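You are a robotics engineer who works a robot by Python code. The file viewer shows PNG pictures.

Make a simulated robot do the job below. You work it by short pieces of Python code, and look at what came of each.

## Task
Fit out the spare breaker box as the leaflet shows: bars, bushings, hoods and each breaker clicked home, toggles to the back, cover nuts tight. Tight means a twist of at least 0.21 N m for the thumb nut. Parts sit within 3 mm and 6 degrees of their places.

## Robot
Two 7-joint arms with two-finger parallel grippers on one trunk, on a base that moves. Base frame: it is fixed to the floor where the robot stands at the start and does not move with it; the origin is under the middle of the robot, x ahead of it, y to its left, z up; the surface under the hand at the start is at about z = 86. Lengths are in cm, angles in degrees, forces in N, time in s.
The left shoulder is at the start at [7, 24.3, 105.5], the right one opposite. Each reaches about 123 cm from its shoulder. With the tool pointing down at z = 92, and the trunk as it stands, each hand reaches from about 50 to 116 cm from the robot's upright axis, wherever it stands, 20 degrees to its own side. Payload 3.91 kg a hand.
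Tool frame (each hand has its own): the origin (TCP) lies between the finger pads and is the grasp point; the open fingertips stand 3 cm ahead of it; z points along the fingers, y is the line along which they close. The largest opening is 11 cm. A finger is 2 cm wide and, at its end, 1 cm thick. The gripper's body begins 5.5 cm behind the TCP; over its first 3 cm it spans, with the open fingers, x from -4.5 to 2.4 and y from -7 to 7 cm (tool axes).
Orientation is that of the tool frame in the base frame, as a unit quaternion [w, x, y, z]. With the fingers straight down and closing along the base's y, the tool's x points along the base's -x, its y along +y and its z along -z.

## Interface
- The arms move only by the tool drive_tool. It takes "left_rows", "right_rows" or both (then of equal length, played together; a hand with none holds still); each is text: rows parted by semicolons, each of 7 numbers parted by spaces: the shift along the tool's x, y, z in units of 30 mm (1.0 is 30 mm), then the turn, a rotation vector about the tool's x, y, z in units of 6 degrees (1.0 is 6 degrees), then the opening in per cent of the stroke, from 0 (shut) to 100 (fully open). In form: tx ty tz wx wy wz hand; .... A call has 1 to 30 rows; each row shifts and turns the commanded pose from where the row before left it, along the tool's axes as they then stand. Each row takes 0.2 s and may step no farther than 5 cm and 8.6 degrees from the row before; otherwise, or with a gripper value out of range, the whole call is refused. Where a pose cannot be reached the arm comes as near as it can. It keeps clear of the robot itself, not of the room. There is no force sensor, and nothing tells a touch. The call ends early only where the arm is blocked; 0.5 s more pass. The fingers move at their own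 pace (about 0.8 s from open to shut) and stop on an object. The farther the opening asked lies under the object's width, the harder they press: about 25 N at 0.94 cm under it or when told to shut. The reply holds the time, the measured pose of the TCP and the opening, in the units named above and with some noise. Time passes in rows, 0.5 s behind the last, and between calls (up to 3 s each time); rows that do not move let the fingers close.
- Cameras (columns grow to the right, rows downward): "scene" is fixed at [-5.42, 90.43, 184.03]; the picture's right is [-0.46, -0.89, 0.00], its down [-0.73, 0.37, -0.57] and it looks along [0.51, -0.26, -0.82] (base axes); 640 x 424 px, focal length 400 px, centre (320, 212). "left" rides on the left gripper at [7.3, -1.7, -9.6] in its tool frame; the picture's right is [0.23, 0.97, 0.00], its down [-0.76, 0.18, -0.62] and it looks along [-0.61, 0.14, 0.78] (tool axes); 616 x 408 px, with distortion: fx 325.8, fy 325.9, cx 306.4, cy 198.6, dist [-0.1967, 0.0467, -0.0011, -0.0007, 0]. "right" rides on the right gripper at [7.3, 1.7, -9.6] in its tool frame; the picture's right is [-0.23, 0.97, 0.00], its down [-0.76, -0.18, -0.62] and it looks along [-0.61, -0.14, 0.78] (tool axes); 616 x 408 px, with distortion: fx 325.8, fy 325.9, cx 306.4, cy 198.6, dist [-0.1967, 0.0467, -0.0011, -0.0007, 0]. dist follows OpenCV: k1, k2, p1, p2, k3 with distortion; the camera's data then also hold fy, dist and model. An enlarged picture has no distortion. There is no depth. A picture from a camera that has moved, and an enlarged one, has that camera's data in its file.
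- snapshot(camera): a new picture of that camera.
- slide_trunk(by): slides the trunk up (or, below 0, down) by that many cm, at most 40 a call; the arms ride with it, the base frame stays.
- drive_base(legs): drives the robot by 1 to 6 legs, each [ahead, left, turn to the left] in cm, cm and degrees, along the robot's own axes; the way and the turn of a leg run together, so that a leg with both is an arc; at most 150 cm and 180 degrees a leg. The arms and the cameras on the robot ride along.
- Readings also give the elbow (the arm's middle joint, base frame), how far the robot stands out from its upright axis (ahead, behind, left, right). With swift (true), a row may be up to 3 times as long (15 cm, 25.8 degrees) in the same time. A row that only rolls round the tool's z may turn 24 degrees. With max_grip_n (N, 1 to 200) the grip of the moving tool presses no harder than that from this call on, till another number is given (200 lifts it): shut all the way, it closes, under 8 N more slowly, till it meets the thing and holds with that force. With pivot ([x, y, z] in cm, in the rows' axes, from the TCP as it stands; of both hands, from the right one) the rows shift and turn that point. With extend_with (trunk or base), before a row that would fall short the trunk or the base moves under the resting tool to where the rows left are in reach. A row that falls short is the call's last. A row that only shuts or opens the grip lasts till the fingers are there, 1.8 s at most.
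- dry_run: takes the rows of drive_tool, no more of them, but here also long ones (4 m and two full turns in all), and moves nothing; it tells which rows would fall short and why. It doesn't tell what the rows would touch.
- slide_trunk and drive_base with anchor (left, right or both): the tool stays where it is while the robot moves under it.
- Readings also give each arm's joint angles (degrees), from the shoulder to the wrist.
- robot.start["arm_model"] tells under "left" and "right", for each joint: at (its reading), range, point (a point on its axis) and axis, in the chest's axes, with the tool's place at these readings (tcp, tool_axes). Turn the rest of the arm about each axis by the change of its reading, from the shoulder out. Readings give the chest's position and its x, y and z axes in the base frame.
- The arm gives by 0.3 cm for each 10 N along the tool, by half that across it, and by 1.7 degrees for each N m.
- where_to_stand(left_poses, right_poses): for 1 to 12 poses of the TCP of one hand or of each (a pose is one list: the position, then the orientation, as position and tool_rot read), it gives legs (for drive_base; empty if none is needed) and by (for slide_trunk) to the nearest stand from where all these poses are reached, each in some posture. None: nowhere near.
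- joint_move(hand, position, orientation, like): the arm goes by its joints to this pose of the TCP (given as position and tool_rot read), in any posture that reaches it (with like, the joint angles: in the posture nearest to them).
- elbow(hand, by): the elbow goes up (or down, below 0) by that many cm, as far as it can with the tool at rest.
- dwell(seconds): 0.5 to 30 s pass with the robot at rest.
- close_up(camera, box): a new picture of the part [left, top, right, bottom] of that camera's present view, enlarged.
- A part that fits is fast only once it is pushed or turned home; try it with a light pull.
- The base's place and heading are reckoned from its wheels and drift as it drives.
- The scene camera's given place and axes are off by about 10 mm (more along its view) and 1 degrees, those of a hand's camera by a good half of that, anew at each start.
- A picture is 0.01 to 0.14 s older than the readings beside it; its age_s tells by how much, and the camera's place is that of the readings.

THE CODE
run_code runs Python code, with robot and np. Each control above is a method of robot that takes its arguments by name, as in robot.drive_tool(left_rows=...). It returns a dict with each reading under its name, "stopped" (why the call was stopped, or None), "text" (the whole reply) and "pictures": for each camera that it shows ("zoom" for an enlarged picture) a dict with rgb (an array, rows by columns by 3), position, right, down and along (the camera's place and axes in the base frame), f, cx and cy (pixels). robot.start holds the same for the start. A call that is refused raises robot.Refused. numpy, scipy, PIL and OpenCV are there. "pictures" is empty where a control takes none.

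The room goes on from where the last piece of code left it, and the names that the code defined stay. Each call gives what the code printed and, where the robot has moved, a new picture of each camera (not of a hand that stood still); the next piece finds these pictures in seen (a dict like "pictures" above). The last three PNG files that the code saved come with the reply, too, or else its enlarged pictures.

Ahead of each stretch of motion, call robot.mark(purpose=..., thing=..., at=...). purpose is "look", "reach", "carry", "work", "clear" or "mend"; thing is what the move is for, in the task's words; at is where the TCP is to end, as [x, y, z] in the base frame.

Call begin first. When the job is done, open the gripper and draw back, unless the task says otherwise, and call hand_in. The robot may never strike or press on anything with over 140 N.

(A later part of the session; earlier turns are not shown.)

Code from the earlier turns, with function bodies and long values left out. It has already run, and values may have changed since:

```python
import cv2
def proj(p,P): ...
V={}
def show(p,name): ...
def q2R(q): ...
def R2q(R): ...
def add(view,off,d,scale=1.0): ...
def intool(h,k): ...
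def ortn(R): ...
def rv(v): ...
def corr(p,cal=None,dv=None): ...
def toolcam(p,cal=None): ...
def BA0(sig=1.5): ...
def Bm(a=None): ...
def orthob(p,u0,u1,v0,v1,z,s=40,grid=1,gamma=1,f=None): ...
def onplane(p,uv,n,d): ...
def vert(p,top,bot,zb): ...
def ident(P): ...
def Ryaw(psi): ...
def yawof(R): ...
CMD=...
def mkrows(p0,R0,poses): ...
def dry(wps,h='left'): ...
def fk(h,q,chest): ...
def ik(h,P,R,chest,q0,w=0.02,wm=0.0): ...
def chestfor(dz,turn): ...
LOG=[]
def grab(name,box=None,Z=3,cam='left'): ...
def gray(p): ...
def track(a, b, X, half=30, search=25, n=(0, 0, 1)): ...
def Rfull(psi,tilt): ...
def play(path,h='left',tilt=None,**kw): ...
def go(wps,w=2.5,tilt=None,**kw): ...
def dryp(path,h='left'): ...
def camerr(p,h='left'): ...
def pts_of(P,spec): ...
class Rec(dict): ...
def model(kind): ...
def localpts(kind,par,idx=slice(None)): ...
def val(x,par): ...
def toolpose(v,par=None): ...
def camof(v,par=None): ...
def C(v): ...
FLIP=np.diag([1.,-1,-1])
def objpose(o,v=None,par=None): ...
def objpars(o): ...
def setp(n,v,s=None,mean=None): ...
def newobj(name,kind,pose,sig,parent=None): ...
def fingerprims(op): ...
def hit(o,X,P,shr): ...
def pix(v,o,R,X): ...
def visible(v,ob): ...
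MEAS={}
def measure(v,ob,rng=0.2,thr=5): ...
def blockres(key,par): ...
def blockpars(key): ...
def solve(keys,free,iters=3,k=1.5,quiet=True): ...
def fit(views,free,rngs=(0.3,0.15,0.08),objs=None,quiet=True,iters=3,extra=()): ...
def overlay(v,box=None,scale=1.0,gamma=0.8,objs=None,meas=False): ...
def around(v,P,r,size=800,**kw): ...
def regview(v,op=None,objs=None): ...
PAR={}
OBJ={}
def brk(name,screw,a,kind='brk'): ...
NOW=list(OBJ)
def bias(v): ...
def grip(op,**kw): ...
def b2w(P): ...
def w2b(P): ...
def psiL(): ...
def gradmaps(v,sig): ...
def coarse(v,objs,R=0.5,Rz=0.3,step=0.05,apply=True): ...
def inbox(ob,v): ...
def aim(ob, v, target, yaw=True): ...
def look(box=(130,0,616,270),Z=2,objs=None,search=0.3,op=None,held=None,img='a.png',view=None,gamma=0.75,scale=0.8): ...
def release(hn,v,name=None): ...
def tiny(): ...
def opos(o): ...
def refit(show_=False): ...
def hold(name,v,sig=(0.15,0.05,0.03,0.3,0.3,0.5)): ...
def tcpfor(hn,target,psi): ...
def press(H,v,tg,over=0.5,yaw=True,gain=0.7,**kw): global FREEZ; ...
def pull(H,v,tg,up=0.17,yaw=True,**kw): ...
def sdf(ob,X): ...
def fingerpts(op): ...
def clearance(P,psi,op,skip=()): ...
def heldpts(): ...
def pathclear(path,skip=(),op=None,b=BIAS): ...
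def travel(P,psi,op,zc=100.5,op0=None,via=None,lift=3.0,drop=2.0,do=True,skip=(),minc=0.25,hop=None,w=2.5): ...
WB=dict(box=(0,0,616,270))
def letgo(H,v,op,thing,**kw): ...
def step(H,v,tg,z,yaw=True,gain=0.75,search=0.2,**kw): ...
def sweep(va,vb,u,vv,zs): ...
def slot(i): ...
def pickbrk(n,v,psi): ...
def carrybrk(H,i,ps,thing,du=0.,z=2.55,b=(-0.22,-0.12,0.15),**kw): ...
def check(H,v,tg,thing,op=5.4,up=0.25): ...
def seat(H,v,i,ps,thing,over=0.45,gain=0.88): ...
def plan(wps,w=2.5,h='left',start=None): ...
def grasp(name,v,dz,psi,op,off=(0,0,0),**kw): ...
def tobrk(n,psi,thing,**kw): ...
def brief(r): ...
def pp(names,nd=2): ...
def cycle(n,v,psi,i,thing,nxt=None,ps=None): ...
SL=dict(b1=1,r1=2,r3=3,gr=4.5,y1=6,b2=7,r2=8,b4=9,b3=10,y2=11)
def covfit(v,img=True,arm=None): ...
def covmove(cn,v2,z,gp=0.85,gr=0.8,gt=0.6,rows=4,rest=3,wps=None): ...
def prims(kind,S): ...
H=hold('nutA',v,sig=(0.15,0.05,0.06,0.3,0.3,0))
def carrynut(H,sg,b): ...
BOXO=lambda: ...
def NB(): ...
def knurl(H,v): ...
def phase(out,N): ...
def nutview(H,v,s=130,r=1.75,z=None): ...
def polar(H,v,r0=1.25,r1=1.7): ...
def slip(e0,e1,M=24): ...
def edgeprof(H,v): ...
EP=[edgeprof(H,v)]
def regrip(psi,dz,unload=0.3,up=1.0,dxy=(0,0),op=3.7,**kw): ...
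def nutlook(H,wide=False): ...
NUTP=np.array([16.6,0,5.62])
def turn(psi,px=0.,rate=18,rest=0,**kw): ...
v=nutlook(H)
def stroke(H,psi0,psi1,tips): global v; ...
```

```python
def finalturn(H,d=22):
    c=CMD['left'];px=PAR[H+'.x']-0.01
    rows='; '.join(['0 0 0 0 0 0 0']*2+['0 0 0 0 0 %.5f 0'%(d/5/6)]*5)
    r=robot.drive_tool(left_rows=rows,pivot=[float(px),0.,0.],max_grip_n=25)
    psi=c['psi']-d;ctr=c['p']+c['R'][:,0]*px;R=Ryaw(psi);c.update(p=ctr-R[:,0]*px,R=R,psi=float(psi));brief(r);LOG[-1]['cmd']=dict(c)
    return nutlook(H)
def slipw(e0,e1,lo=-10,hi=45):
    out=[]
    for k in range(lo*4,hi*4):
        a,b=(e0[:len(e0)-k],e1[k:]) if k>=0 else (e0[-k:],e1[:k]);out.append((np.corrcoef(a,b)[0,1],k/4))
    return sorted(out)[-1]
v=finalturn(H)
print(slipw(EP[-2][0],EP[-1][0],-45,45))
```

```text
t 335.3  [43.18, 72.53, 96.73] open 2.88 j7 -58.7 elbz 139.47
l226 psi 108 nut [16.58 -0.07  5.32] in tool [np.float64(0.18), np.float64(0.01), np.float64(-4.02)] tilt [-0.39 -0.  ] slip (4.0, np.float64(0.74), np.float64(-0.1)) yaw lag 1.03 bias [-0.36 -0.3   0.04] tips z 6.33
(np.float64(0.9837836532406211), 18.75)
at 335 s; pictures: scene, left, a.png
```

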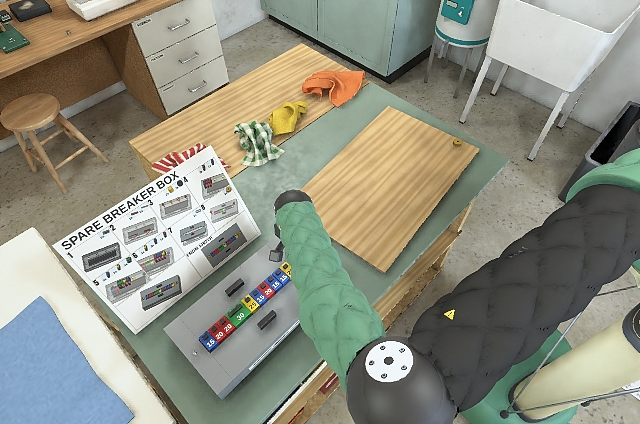

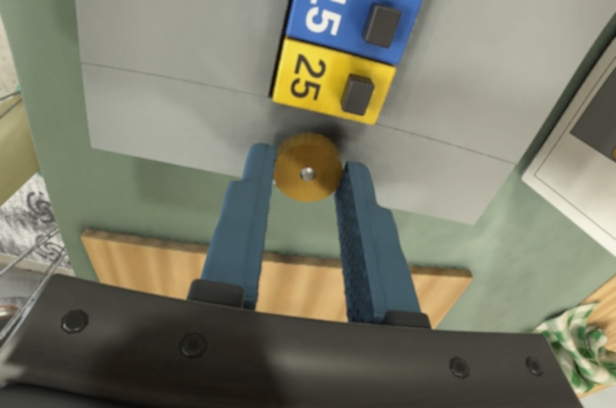

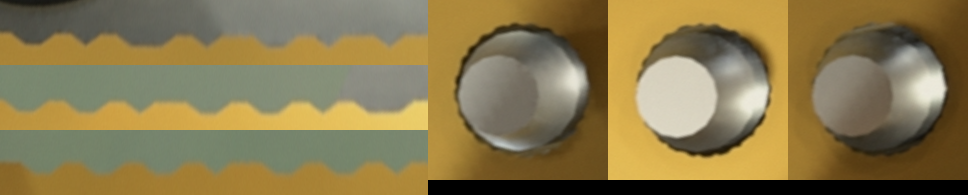

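```python
robot.mark(purpose='clear',thing='thumb nut',at=[43.2,72.6,102.0])
grip(3.9)
P,_,_=inbox(H,v);newobj('nutA_b','nut2',[PAR['pou'],0,5.3,0,0,0],[.05,.05,.1,0,0,0],'box');NOW[NOW.index(H)]='nutA_b'
G=opos('nutB');robot.mark(purpose='reach',thing='thumb nut',at=[float(G[0]),float(G[1]),float(G[2]+3.9)])
r=travel(G+[0,0,6.0]-[0.05,-0.12,0.1],235,4.0,zc=100,lift=2.2)
v=look(search=0.4,scale=0.5,objs=['nutB','tray'],**WB)
grab('s21',[150,220,345,410],Z=6,cam='scene');regview('s21',objs=BOXO())
fit(['s21'],lambda n:n.startswith('cover_b.') or n.startswith('nutA_b.'),(0.15,0.08,0.06));pp(objpars('cover_b')+objpars('nutA_b'),3)
show(around('s21',b2w([16,0,6]),4.5,450,gamma=1),'b.png')
```

```text
t 336.1  [43.32, 72.47, 96.75] open 3.95 j7 -59.5 elbz 139.46
22 every row is in reach 0.21:nutA_b 0.84:nutA_b 2.2 4.1 7.4 11.9 15.7 19.7 23.9 99.0 99.0 99.0 99.0 99.0 99.0 9.8 8.5 7.4 5.3 3.0 1.9 1.6
t 340.8  [62.85, 3.62, 93.15] open 3.95 j7 138.8 elbz 127.65
l227 n 131 med 0.42 dv [-0.03  0.05  0.03  0.02  0.04  0.06] sd [13. 14. 28.] bias [0.27 0.05 0.06] [0.04 0.16 0.47] tcp [62.89  3.67 93.12]
cover_b.x=0.033 cover_b.y=-0.035 cover_b.z=3.687 cover_b.a=0.051 nutA_b.x=16.582 nutA_b.y=0.015 nutA_b.z=5.328
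at 341 s; pictures: scene, left, a.png, b.png
```

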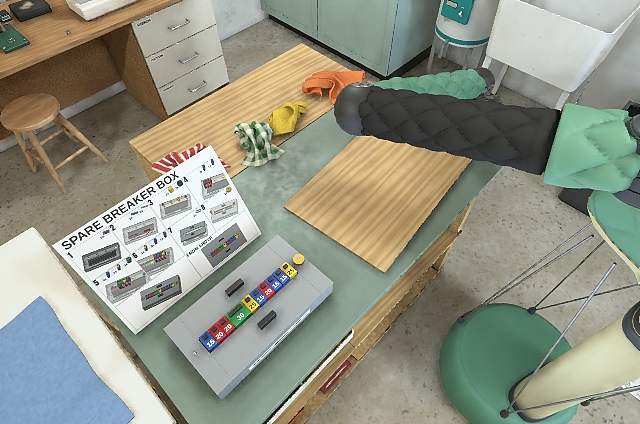

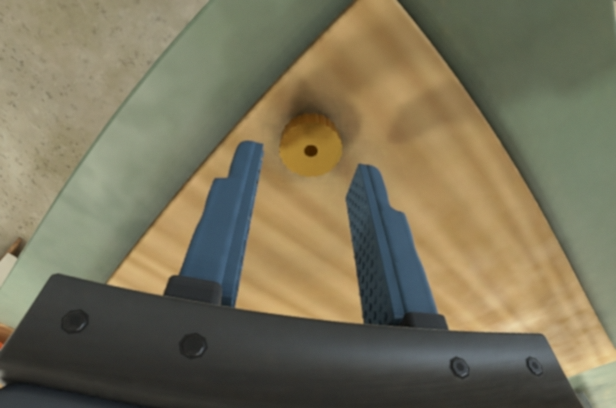

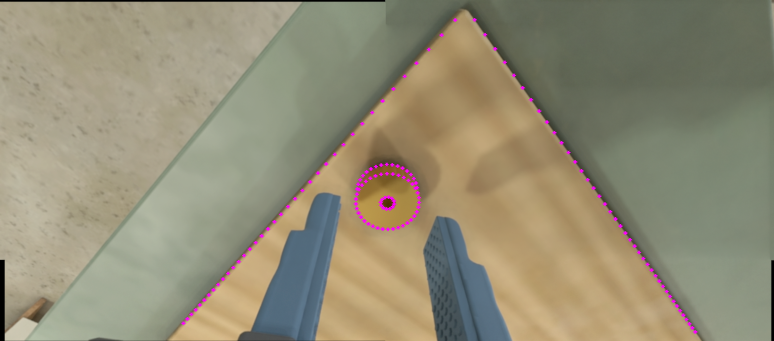

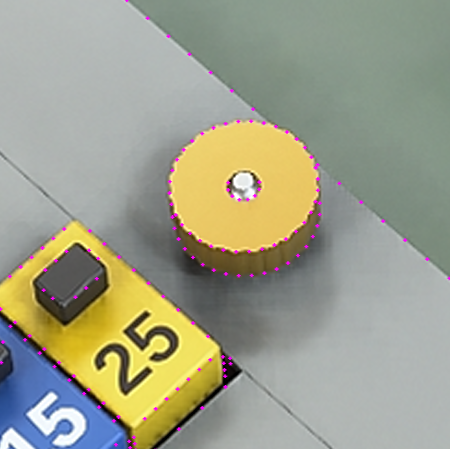

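```python
setp('cover_b.z',3.735,0.005);fit(['s21'],lambda n:n.startswith('cover_b.') or n.startswith('nutA_b.'),(0.08,0.06));pp(objpars('cover_b')+objpars('nutA_b'),3)
TB=np.array([0.1,-0.05,0.08])
r=grasp('nutB',v,3.87,235,4.0,max_grip_n=25)
v=look(objs=['tray'],img=None,search=0,**WB)
H=hold('nutB',v,sig=(0.15,0.05,0.06,0.3,0.3,0));assert 2.75<r['left_opening']<3.1
TB=np.array([-0.18,-0.15,0.03]);BIAS=TB
PSN=372.
tg=[-PAR['pou'],0,7.07];P=tcpfor(H,[tg[0],0,7.6],PSN)-np.array([-0.25,-0.22,0.08]);c=CMD['left'];p0=c['p']
robot.mark(purpose='carry',thing='thumb nut',at=[float(x) for x in tcpfor(H,[tg[0],0,5.3],PSN)])
path=plan([(p0+[0,0,2.5],c['psi'],0,2.5),(p0+[-2,7,9.5],c['psi']+10,0),(np.r_[P[:2]+[0.2,-0.6],101.6],PSN,0),(P,PSN,0,1.2)],w=3)
print(len(path),dryp(path),[('%.1f'%d) for d,o in pathclear(path,op=2.9)])
if len(path)<=30 and dryp(path).startswith('every'):
    r=play(path);robot.dwell(seconds=0.5)
    v=look(held=H,search=0.5,scale=0.7,**NB());aim(H,v,tg,False)
```

```text
cover_b.x=0.029 cover_b.y=-0.054 cover_b.z=3.734 cover_b.a=0.049 nutA_b.x=16.582 nutA_b.y=0.015 nutA_b.z=5.328
t 341.8  [62.79, 3.55, 90.94] open 3.95 j7 138.6 elbz 126.32
t 342.4  [62.78, 3.59, 90.99] open 2.9 j7 138.8 elbz 126.6
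l228 n 46 med 0.13 dv [0.01 0.03 0.   0.01 0.   0.09] sd [25. 27. 97.] bias [0.37 0.04 0.08] [-0.07  0.22  0.66] tcp [62.81  3.51 91.05]
grasp offset [ 0.09 -0.1  -3.89] ry 0.18
nutB_h63.x=0.09 nutB_h63.y=0.02 nutB_h63.z=-3.88 nutB_h63.rx=-0.00 nutB_h63.ry=0.19
30 every row is in reach ['99.0', '99.0', '99.0', '99.0', '99.0', '99.0', '99.0', '99.0', '99.0', '99.0', '99.0', '99.0', '24.2', '19.9', '15.5', '10.2', '6.2', '4.0', '3.7', '3.5', '3.6', '3.6', '3.7', '3.8', '3.7', '3.3', '2.9', '2.1', '1.6', '1.5']
t 348.8  [32.0, 103.86, 98.79] open 2.9 j7 161.5 elbz 141.7
nutB_h63.x=0.09 nutB_h63.y=0.01 nutB_h63.z=-3.88 nutB_h63.rx=0.00 nutB_h63.ry=0.20
l229 n 458 med 0.72 dv [ 0.02 -0.06 -0.1   0.09 -0.18  0.01] sd [12.  9. 18.] bias [-0.55 -0.3   0.06] [ 0.04 -0.23  0.35] tcp [ 31.99 103.83  98.69]
part in box [-16.6   -0.3    7.58] yaw err 0.00 tilt [ 0.03 -0.01] to go [ 0.02  0.3  -0.51]
at 349 s; pictures: scene, left, a.png
```

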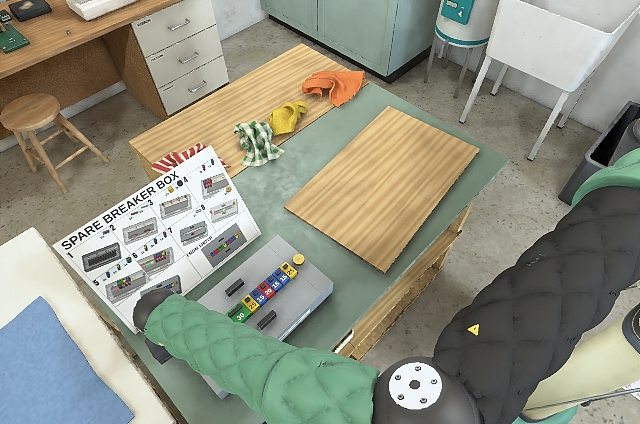

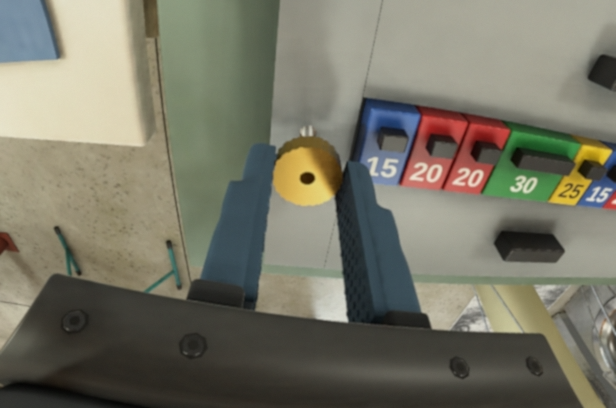

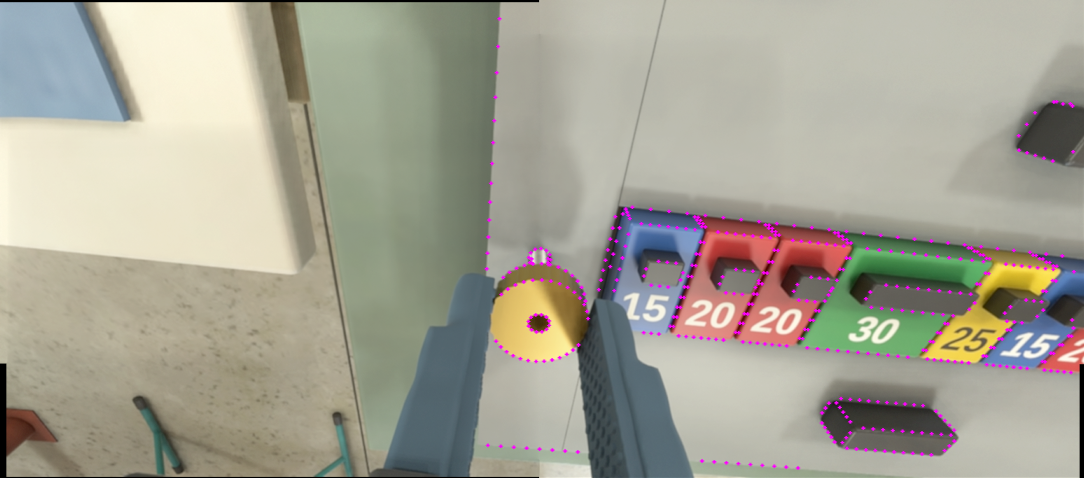

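```python
def zview(v,box):
    V['z']=robot.close_up(camera='left',box=box)['pictures']['zoom'];V['z']['cam']='left';V['z']['cx']-=0.5;V['z']['cy']-=0.5;V['z']['read']=V[v]['read'];regview('z',objs=V[v]['objs'])
    for i in range(6): PAR['z.%d'%i]=PAR[v+'.%d'%i]
for k in MEAS:
    if k[0]==v: r_=blockres(k,PAR);print(k[1],len(r_),'%.2f'%np.median(abs(r_)),end='; ')
print();print([round(PAR[n+'_b.z'],3) for n in SL])
zview(v,[260,90,440,209]);show(overlay('z',None,1.7,0.9),'a.png')
```

```text
b1_b 43 0.73; b2_b 22 1.03; r1_b 49 1.05; r2_b 9 0.80; r3_b 47 0.97; y1_b 42 0.51; gr_b 66 0.66; cover_b 123 0.86; box 4 0.41; nutB_h63 53 0.34; 
[np.float64(0.775), np.float64(0.769), np.float64(0.765), np.float64(0.763), np.float64(0.765), np.float64(0.766), np.float64(0.765), np.float64(0.767), np.float64(0.757), np.float64(0.757)]
at 349 s; pictures: a.png
```

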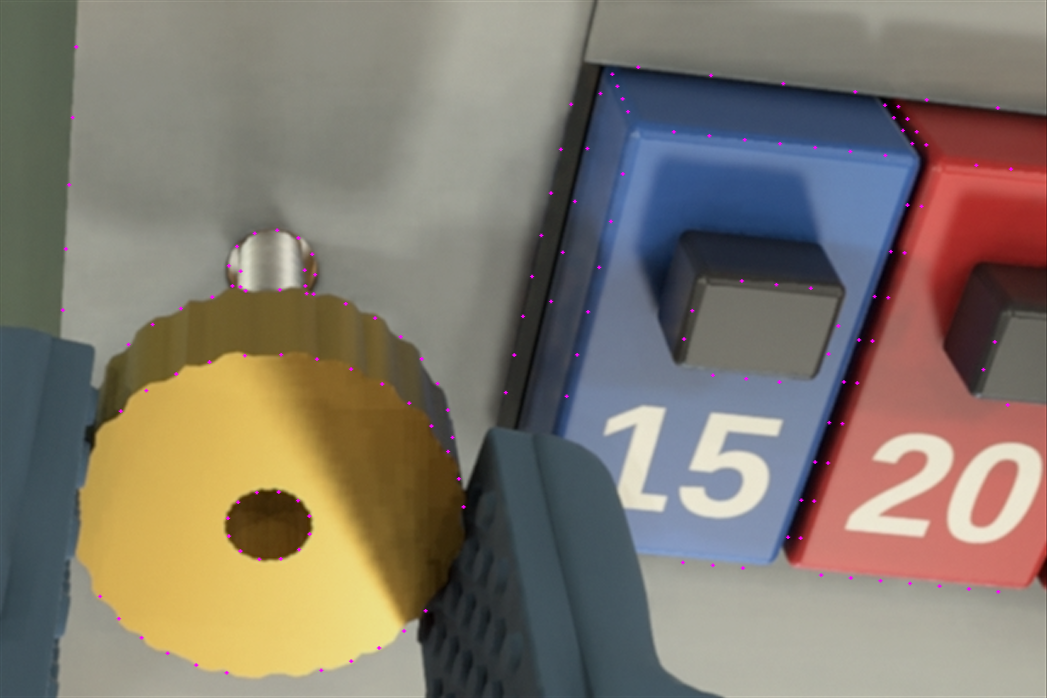

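```python
v=step(H,v,tg,7.22,yaw=False,gain=0.7,**NB())
e=inbox(H,v)[0]-tg
if np.linalg.norm(e[:2])>0.07:
    v=step(H,v,tg,7.12,yaw=False,gain=0.65,**NB());e=inbox(H,v)[0]-tg
if np.linalg.norm(e[:2])<0.09:
    FREEZ=bias(v)[0][2];v=step(H,v,tg,6.65,yaw=False,gain=0.5,**NB());f=(bias(v)[0][2]-FREEZ)/0.03;print('force',f)
    if f<5:
        v=step(H,v,tg,5.55,yaw=False,gain=0.4,**NB());print('force',(bias(v)[0][2]-FREEZ)/0.03)
NUTP[:]=inbox(H,v)[0];EP=[edgeprof(H,v)]
show(around(v,objpose(H,v)[0]+[0,0,0.6],3,300,gamma=1),'a.png')
```

```text
part in box [-16.6   -0.3    7.58] yaw err 0.00 tilt [ 0.03 -0.01] to go [ 0.01  0.21 -0.36]
t 350.2  [32.43, 103.96, 98.53] open 2.9 j7 161.5 elbz 141.54
nutB_h63.x=0.08 nutB_h63.y=0.01 nutB_h63.z=-3.88 nutB_h63.rx=-0.00 nutB_h63.ry=0.20
l230 n 434 med 0.67 dv [ 0.06 -0.09  0.07 -0.03 -0.14 -0.06] sd [13. 10. 19.] bias [-0.43 -0.33  0.12] [ 0.07 -0.17  0.34] tcp [ 32.32 103.86  98.39]
part in box [-16.53   0.01   7.28] yaw err 0.00 tilt [-0.01  0.04] to go [-0.06 -0.01 -0.21]
part in box [-16.53   0.01   7.28] yaw err 0.00 tilt [-0.01  0.04] to go [-0.03 -0.01 -0.63]
t 351.1  [32.24, 104.06, 97.84] open 2.9 j7 161.3 elbz 141.44
nutB_h63.x=0.09 nutB_h63.y=0.01 nutB_h63.z=-3.88 nutB_h63.rx=0.00 nutB_h63.ry=0.20
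l231 n 393 med 0.59 dv [ 0.06 -0.02  0.07 -0.03 -0.03 -0.01] sd [13. 11. 20.] bias [-0.41 -0.29  0.16] [ 0.07 -0.05  0.3 ] tcp [ 32.33 103.92  97.8 ]
part in box [-16.58   0.04   6.69] yaw err 0.00 tilt [-0.13  0.08] to go [ 0.   -0.04  0.38]
force 1.231654565297428
part in box [-16.58   0.04   6.69] yaw err 0.00 tilt [-0.13  0.08] to go [ 0.   -0.01 -1.14]
t 352.0  [32.28, 103.97, 96.87] open 2.9 j7 161.0 elbz 141.0
nutB_h63.x=0.11 nutB_h63.y=0.02 nutB_h63.z=-3.89 nutB_h63.rx=0.00 nutB_h63.ry=0.18
l232 n 337 med 0.68 dv [-0.05 -0.01  0.05 -0.    0.03 -0.08] sd [12. 11. 20.] bias [-0.46 -0.29  0.33] [-0.01 -0.15  0.37] tcp [ 32.26 103.92  96.83]
part in box [-16.59  -0.     5.71] yaw err 0.00 tilt [-0.03 -0.04] to go [0.01 0.   1.36]
force 6.839020835027062
at 352 s; pictures: scene, left, a.png
```

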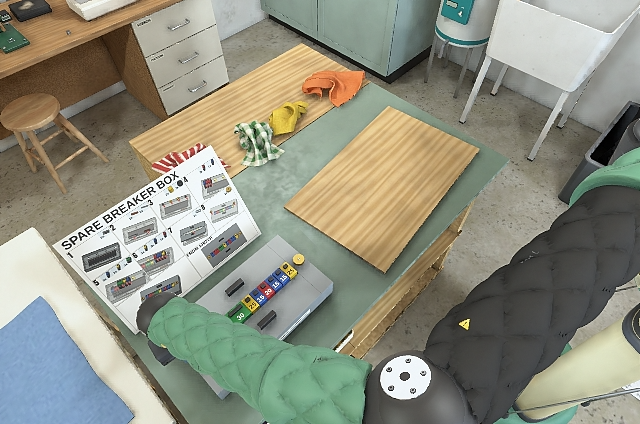

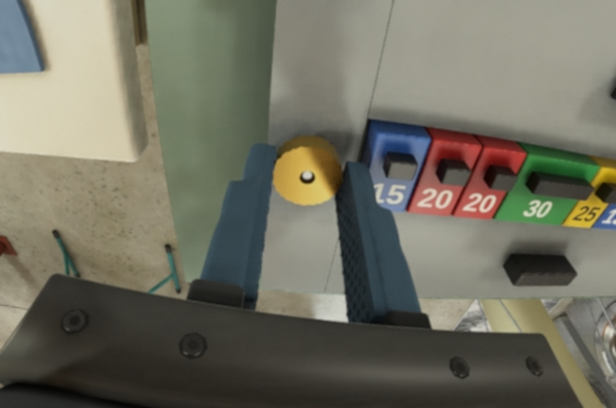

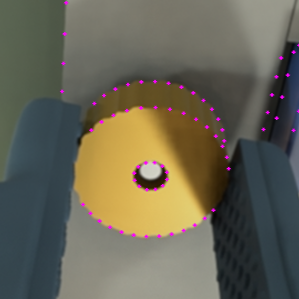

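```python
robot.mark(purpose='work',thing='thumb nut',at=[float(x) for x in tcpfor(H,[tg[0],0,5.3],PSN)])
r=turn(46,px=0.085,max_grip_n=16)
v=nutlook(H)
```

```text
t 356.3  [32.28, 103.78, 96.74] open 2.92 j7 -164.7 elbz 138.73
l233 psi 46 nut [-16.7    0.21   5.7 ] in tool [np.float64(0.1), np.float64(0.01), np.float64(-3.86)] tilt [-0.07 -0.2 ] slip (-0.25, np.float64(0.98), np.float64(0.98)) yaw lag 0.22 bias [-0.28 -0.12  0.28] tips z 6.56
at 356 s; pictures: scene, left, a.png
```

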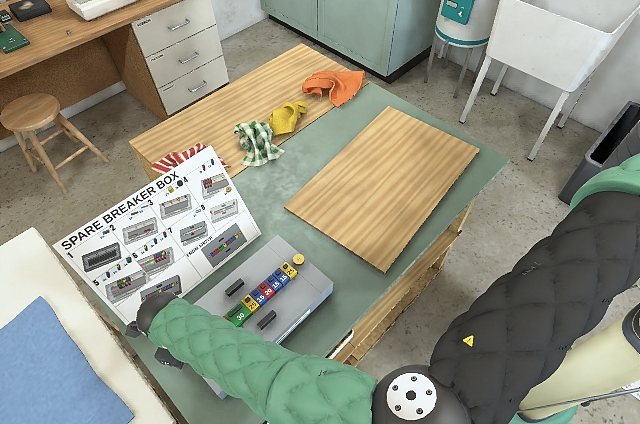

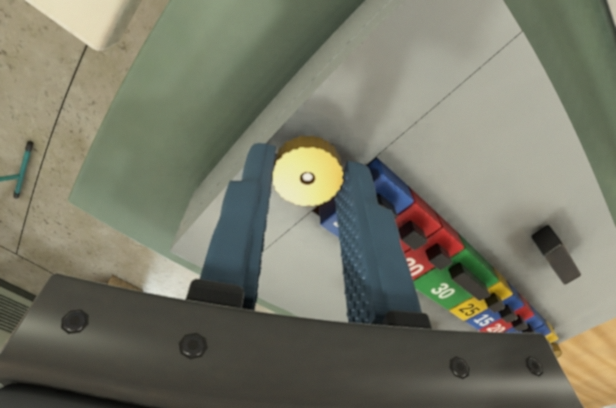

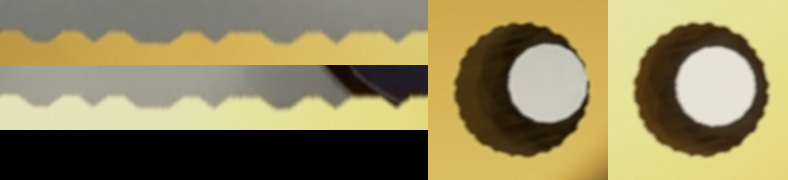

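```python
def stroke(H,psi0,psi1,tips,zn,fb=0.1):
    global v
    c=CMD['left'];px=PAR[H+'.x']-0.01;dxy=(c['R'][:,0]*px)[:2]
    free=w2b(c['p'])[2]+fb-3
    regrip(psi0,tips-free,unload=max(0.05,6.6-free),dxy=dxy,up=0.9)
    NUTP[:]=[-PAR['pou'],0,zn];v=nutlook(H,True)
    assert abs(PAR[H+'.x'])<0.4 and 2.75<LOG[-1]['left_opening']<3.1
    turn(psi1,px=PAR[H+'.x']-0.01);v=nutlook(H)
stroke(H,374,46,6.55,5.63)
if EP and slip(EP[-2][0],EP[-1][0])[1]>0.7: stroke(H,374,46,6.52,5.54)
```

```text
t 361.7  [32.35, 103.89, 96.94] open 2.93 j7 163.2 elbz 141.17
l234 psi 374 nut [-16.6    0.01   5.65] in tool [np.float64(0.06), np.float64(0.01), np.float64(-3.98)] tilt [-0.16  0.14] slip (1.75, np.float64(0.68), np.float64(0.46)) yaw lag 0.34 bias [-0.48 -0.31  0.17] tips z 6.62
t 366.2  [32.43, 103.88, 96.83] open 2.92 j7 -164.3 elbz 138.54
l235 psi 46 nut [-16.61   0.03   5.54] in tool [np.float64(0.06), np.float64(0.02), np.float64(-3.97)] tilt [-0.27 -0.01] slip (0.0, np.float64(1.0), np.float64(1.0)) yaw lag 0.59 bias [-0.45 -0.29  0.06] tips z 6.51
t 371.6  [32.47, 103.9, 96.86] open 2.93 j7 163.6 elbz 140.75
l236 psi 374 nut [-16.61   0.01   5.55] in tool [np.float64(0.01), np.float64(0.02), np.float64(-4.0)] tilt [-0.29  0.06] slip (2.5, np.float64(0.69), np.float64(0.31)) yaw lag 0.59 bias [-0.47 -0.29  0.13] tips z 6.55
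t 376.2  [32.35, 104.11, 96.69] open 2.92 j7 -164.2 elbz 138.73
l237 psi 46 nut [-16.61   0.01   5.47] in tool [np.float64(0.02), np.float64(0.02), np.float64(-3.99)] tilt [-0.35  0.01] slip (0.0, np.float64(1.0), np.float64(1.0)) yaw lag 0.34 bias [-0.45 -0.3   0.04] tips z 6.46
at 376 s; pictures: scene, a.png
```

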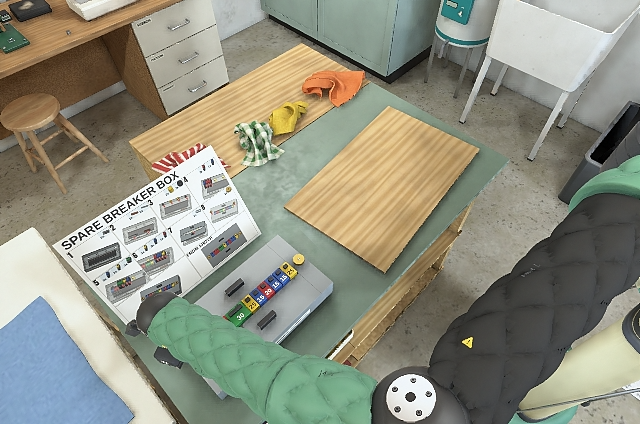

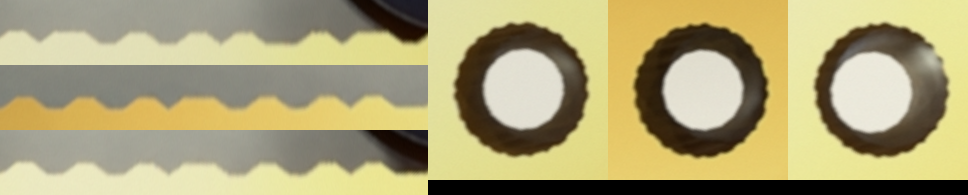

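```python
stroke(H,374,46,6.48,5.46,fb=0.12)
s_=slip(EP[-2][0],EP[-1][0])
if s_[1]>0.7 and abs(s_[0])<3:
    stroke(H,332,245,6.3,5.38,fb=0.12);print(slipw(EP[-2][0],EP[-1][0],-10,60))
```

```text
t 381.7  [32.28, 103.9, 96.76] open 2.93 j7 163.3 elbz 140.75
l238 psi 374 nut [-16.61   0.03   5.47] in tool [np.float64(0.11), np.float64(0.01), np.float64(-3.98)] tilt [-0.22  0.11] slip (1.5, np.float64(0.6), np.float64(0.5)) yaw lag 0.58 bias [-0.55 -0.31  0.08] tips z 6.44
t 386.0  [32.38, 103.89, 96.64] open 2.92 j7 -164.1 elbz 138.26
l239 psi 46 nut [-16.6    0.04   5.37] in tool [np.float64(0.15), np.float64(0.01), np.float64(-4.0)] tilt [-0.4   0.07] slip (4.75, np.float64(0.99), np.float64(-0.34)) yaw lag 0.50 bias [-0.56 -0.35  0.  ] tips z 6.36
at 386 s; pictures: scene, a.png
```

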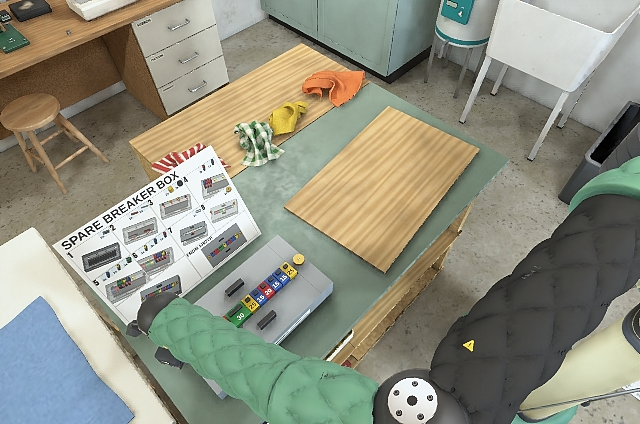

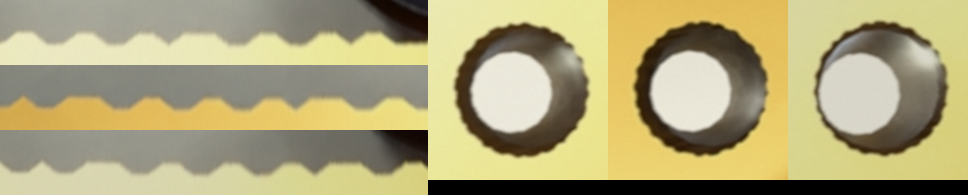

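```python
stroke(H,330,255,6.3,5.37,fb=0.08);print(slipw(EP[-2][0],EP[-1][0],-10,75))
```

```text
t 391.5  [32.46, 103.98, 96.55] open 2.9 j7 119.6 elbz 140.37
l240 psi 330 nut [-16.59  -0.     5.38] in tool [np.float64(0.01), np.float64(0.01), np.float64(-3.92)] tilt [-0.34  0.12] slip (-0.25, np.float64(0.47), np.float64(0.47)) yaw lag 0.71 bias [-0.61 -0.35  0.08] tips z 6.30
t 393.2  [32.43, 104.02, 96.54] open 2.89 j7 44.6 elbz 139.46
l241 psi 255 nut [-16.6    0.02   5.3 ] in tool [np.float64(0.04), np.float64(0.02), np.float64(-3.93)] tilt [-0.27  0.06] slip (-1.75, np.float64(1.0), np.float64(0.71)) yaw lag 0.75 bias [-0.58 -0.27  0.  ] tips z 6.22
(np.float64(0.9947431958367199), -1.75)
at 393 s; pictures: scene, left, a.png
```

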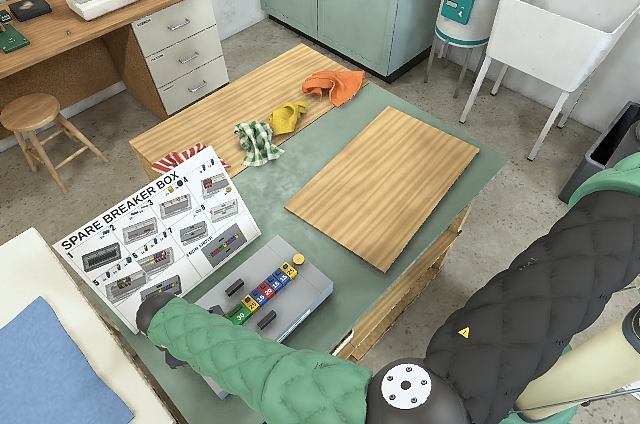

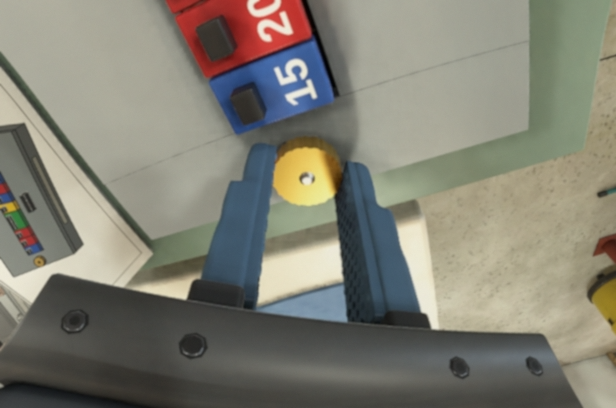

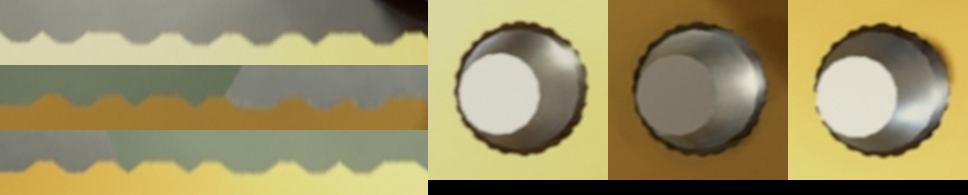

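```python
v=finalturn(H,25)
print(slipw(EP[-2][0],EP[-1][0],-10,45))
```

```text
t 394.9  [32.45, 104.01, 96.53] open 2.83 j7 19.6 elbz 139.23
l242 psi 230 nut [-16.59   0.08   5.34] in tool [np.float64(0.05), np.float64(0.02), np.float64(-3.93)] tilt [-0.15  0.16] slip (-0.25, np.float64(0.97), np.float64(0.96)) yaw lag 0.65 bias [-0.51 -0.26  0.05] tips z 6.27
(np.float64(0.9715578816429816), -0.25)
at 395 s; pictures: scene, left, a.png
```

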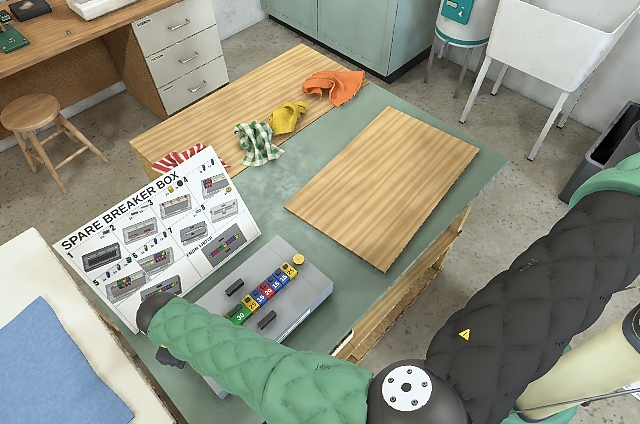

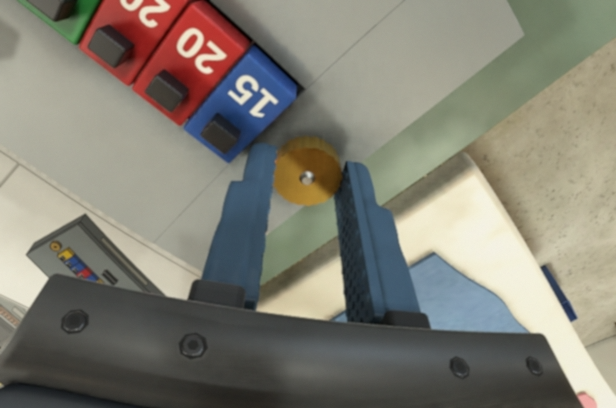

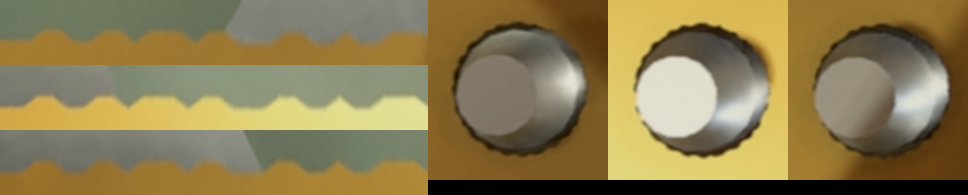

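```python
def finalturn(H,d=22):
    c=CMD['left'];px=PAR[H+'.x']-0.01
    rows='; '.join(['0 0 0 0 0 %.5f 0'%(d/5/6)]*5)
    r=robot.drive_tool(left_rows=rows,pivot=[float(px),0.,0.])
    psi=c['psi']-d;ctr=c['p']+c['R'][:,0]*px;R=Ryaw(psi);c.update(p=ctr-R[:,0]*px,R=R,psi=float(psi));brief(r);LOG[-1]['cmd']=dict(c)
    return nutlook(H)
v=finalturn(H,35)
print(slipw(EP[-2][0],EP[-1][0],-10,45))
```

```text
t 396.2  [32.47, 104.01, 96.53] open 2.83 j7 -14.9 elbz 138.9
l243 psi 195 nut [-16.59   0.02   5.33] in tool [np.float64(0.06), np.float64(0.01), np.float64(-3.94)] tilt [-0.32 -0.04] slip (-0.75, np.float64(0.97), np.float64(0.89)) yaw lag 1.15 bias [-0.53 -0.27  0.05] tips z 6.27
(np.float64(0.970646574828553), -0.75)
at 396 s; pictures: scene, left, a.png
```

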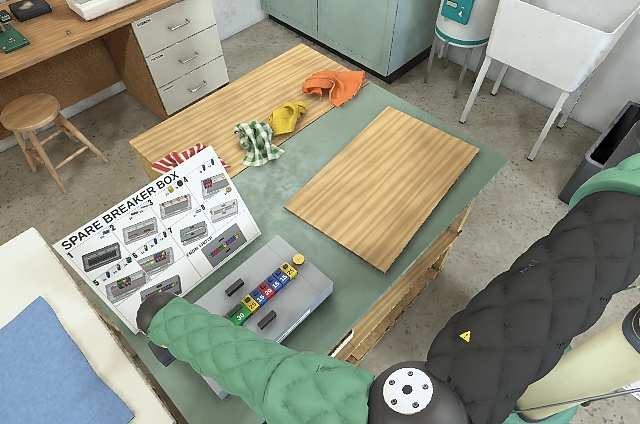

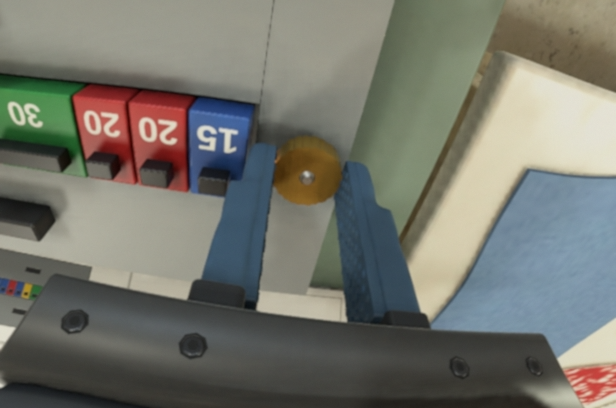

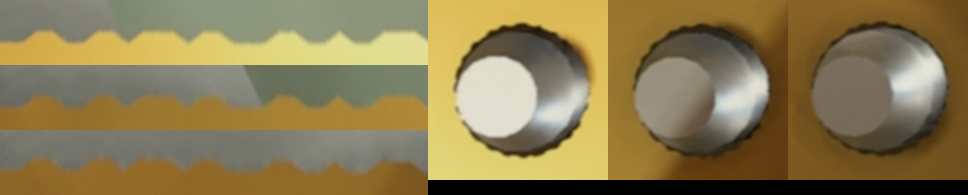

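```python
v=finalturn(H,48)
print(slipw(EP[-2][0],EP[-1][0],-10,60))
```

```text
t 397.5  [32.55, 103.88, 96.65] open 2.86 j7 -63.3 elbz 138.72
l244 psi 147 nut [-16.47   0.04   5.23] in tool [np.float64(0.23), np.float64(0.03), np.float64(-4.02)] tilt [ 0.15 -0.5 ] slip (-2.5, np.float64(0.49), np.float64(0.27)) yaw lag 1.04 bias [-0.34 -0.46  0.03] tips z 6.25
(np.float64(0.989724049492368), 28.0)
at 398 s; pictures: scene, left, a.png
```

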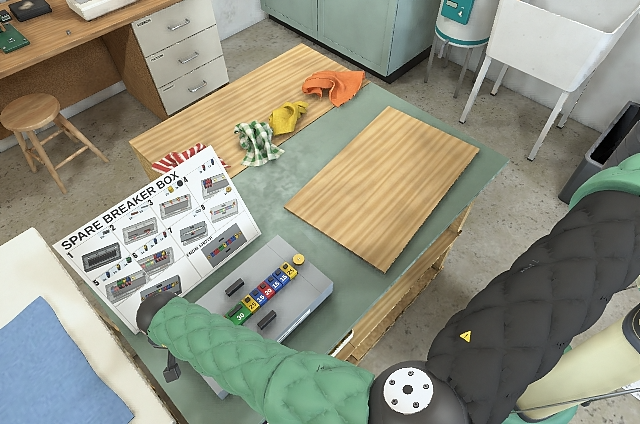

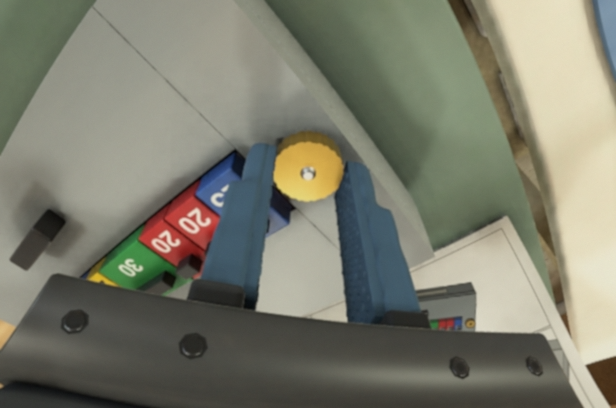

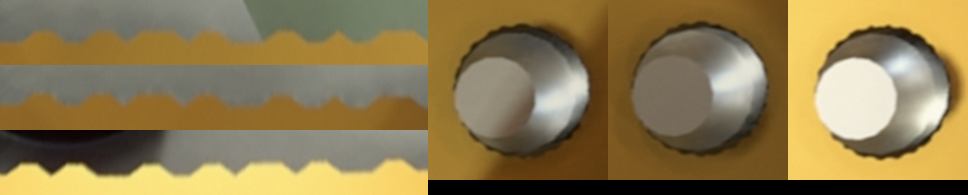

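```python
robot.mark(purpose='clear',thing='thumb nut',at=[63.0,58.0,112.0])
grip(3.35)
newobj('nutB_b','nut2',[-PAR['pou'],0,5.3,0,0,0],[.1,.1,.1,0,0,0],'box');NOW[NOW.index(H)]='nutB_b'
c=CMD['left'];p0=c['p']
path=plan([(p0+[0,0,3],c['psi'],3.35,2),(p0+[0.5,-1.5,11],c['psi'],6),(np.array([63,58,112.]),165,11)],w=3)
print(len(path),dryp(path),[('%.1f'%d) for d,o in pathclear(path)])
r=play(path)
grab('s22',[150,220,345,410],Z=6,cam='scene');regview('s22',objs=BOXO())
fit(['s22'],lambda n:n.startswith(('cover_b.','nutA_b.','nutB_b.')),(0.15,0.08,0.06),quiet=False);pp(objpars('cover_b')+objpars('nutA_b')+objpars('nutB_b'),3)
show(V['s22'],'a.png')
# how far the first nut turned in its last stroke
HA=[k for k in OBJ if k.startswith('nutA_h')][0]
def prof2(hn,v):
    for k,x,s in(('x',0.1,0.2),('y',0.02,0.05),('z',-3.95,0.1)): setp(hn+'.'+k,x,s)
    fit([v],lambda n:n.startswith(hn+'.'),(0.25,0.12,0.06),objs=[hn])
    Po,_=objpose(hn,v);Ro=toolpose(v)[1]@FLIP;a=np.radians(np.arange(-70,250,0.25));rr=np.arange(1.62,1.36,-0.004)
    X=Po+np.stack([np.outer(rr,np.cos(a)),np.outer(rr,np.sin(a)),np.full((len(rr),len(a)),PAR['nh'])],-1).reshape(-1,3)@Ro.T
    uv=proj(C(v),X).astype(np.float32).reshape(len(rr),len(a),2);return cv2.remap(V[v]['rgb'],uv[...,0],uv[...,1],cv2.INTER_CUBIC)
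show(np.vstack([prof2(HA,k) for k in('l217','l219','l221','l223','l224','l225','l226')]),'b.png')
```

```text
t 398.6  [32.44, 104.03, 96.71] open 3.32 j7 -63.1 elbz 139.02
18 every row is in reach ['-0.2', '0.4', '2.2', '4.6', '7.6', '9.7', '10.7', '11.1', '11.5', '11.9', '12.4', '13.4', '15.0', '17.2', '18.4', '20.1', '21.7', '22.6']
t 402.6  [63.01, 57.96, 112.1] open 10.98 j7 14.1 elbz 139.66
n 386 med 0.25 npar 7
n 363 med 0.21 npar 7
n 361 med 0.21 npar 7
cover_b.x=0.029 cover_b.y=-0.058 cover_b.z=3.734 cover_b.a=0.056 nutA_b.x=16.582 nutA_b.y=0.015 nutA_b.z=5.328 nutB_b.x=-16.588 nutB_b.y=-0.002 nutB_b.z=5.294
at 403 s; pictures: scene, left, a.png, b.png
```

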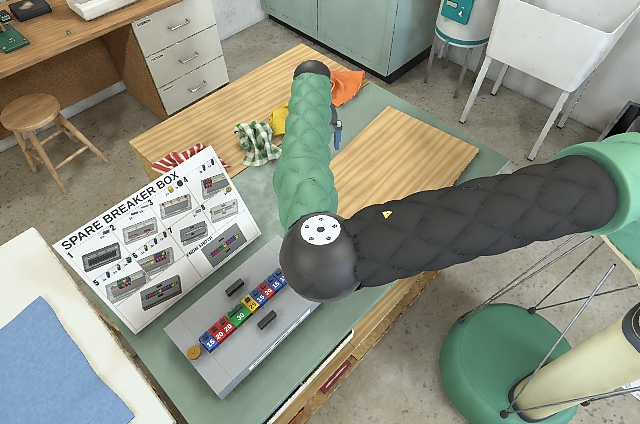

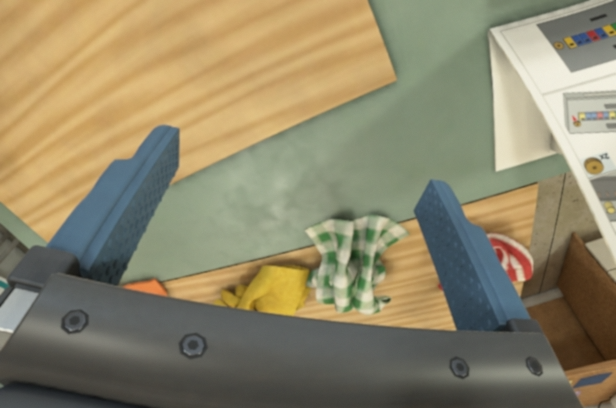

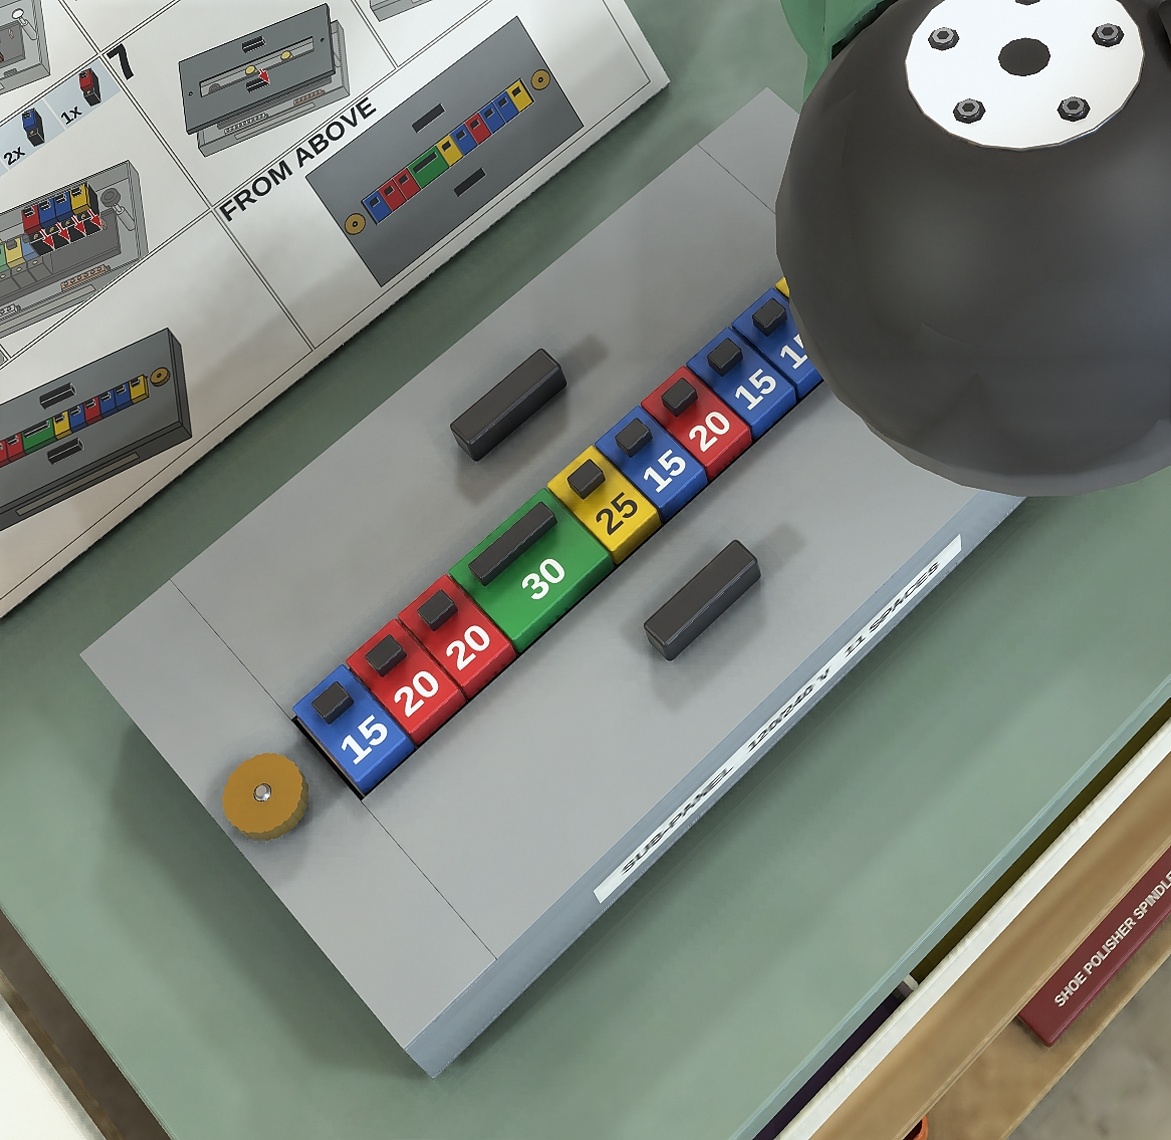

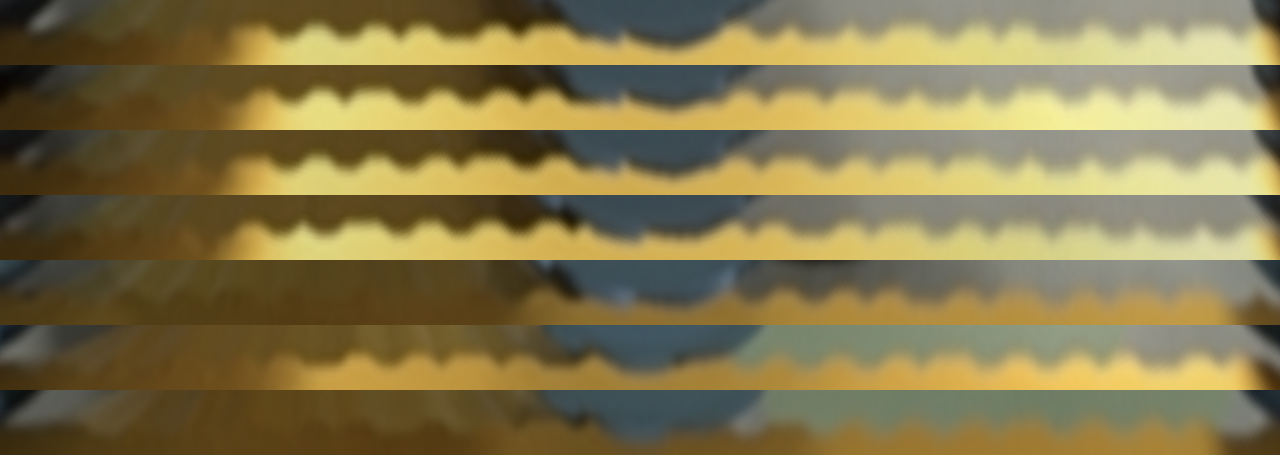

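Request:
hand_in()

```text
Handed in.
```

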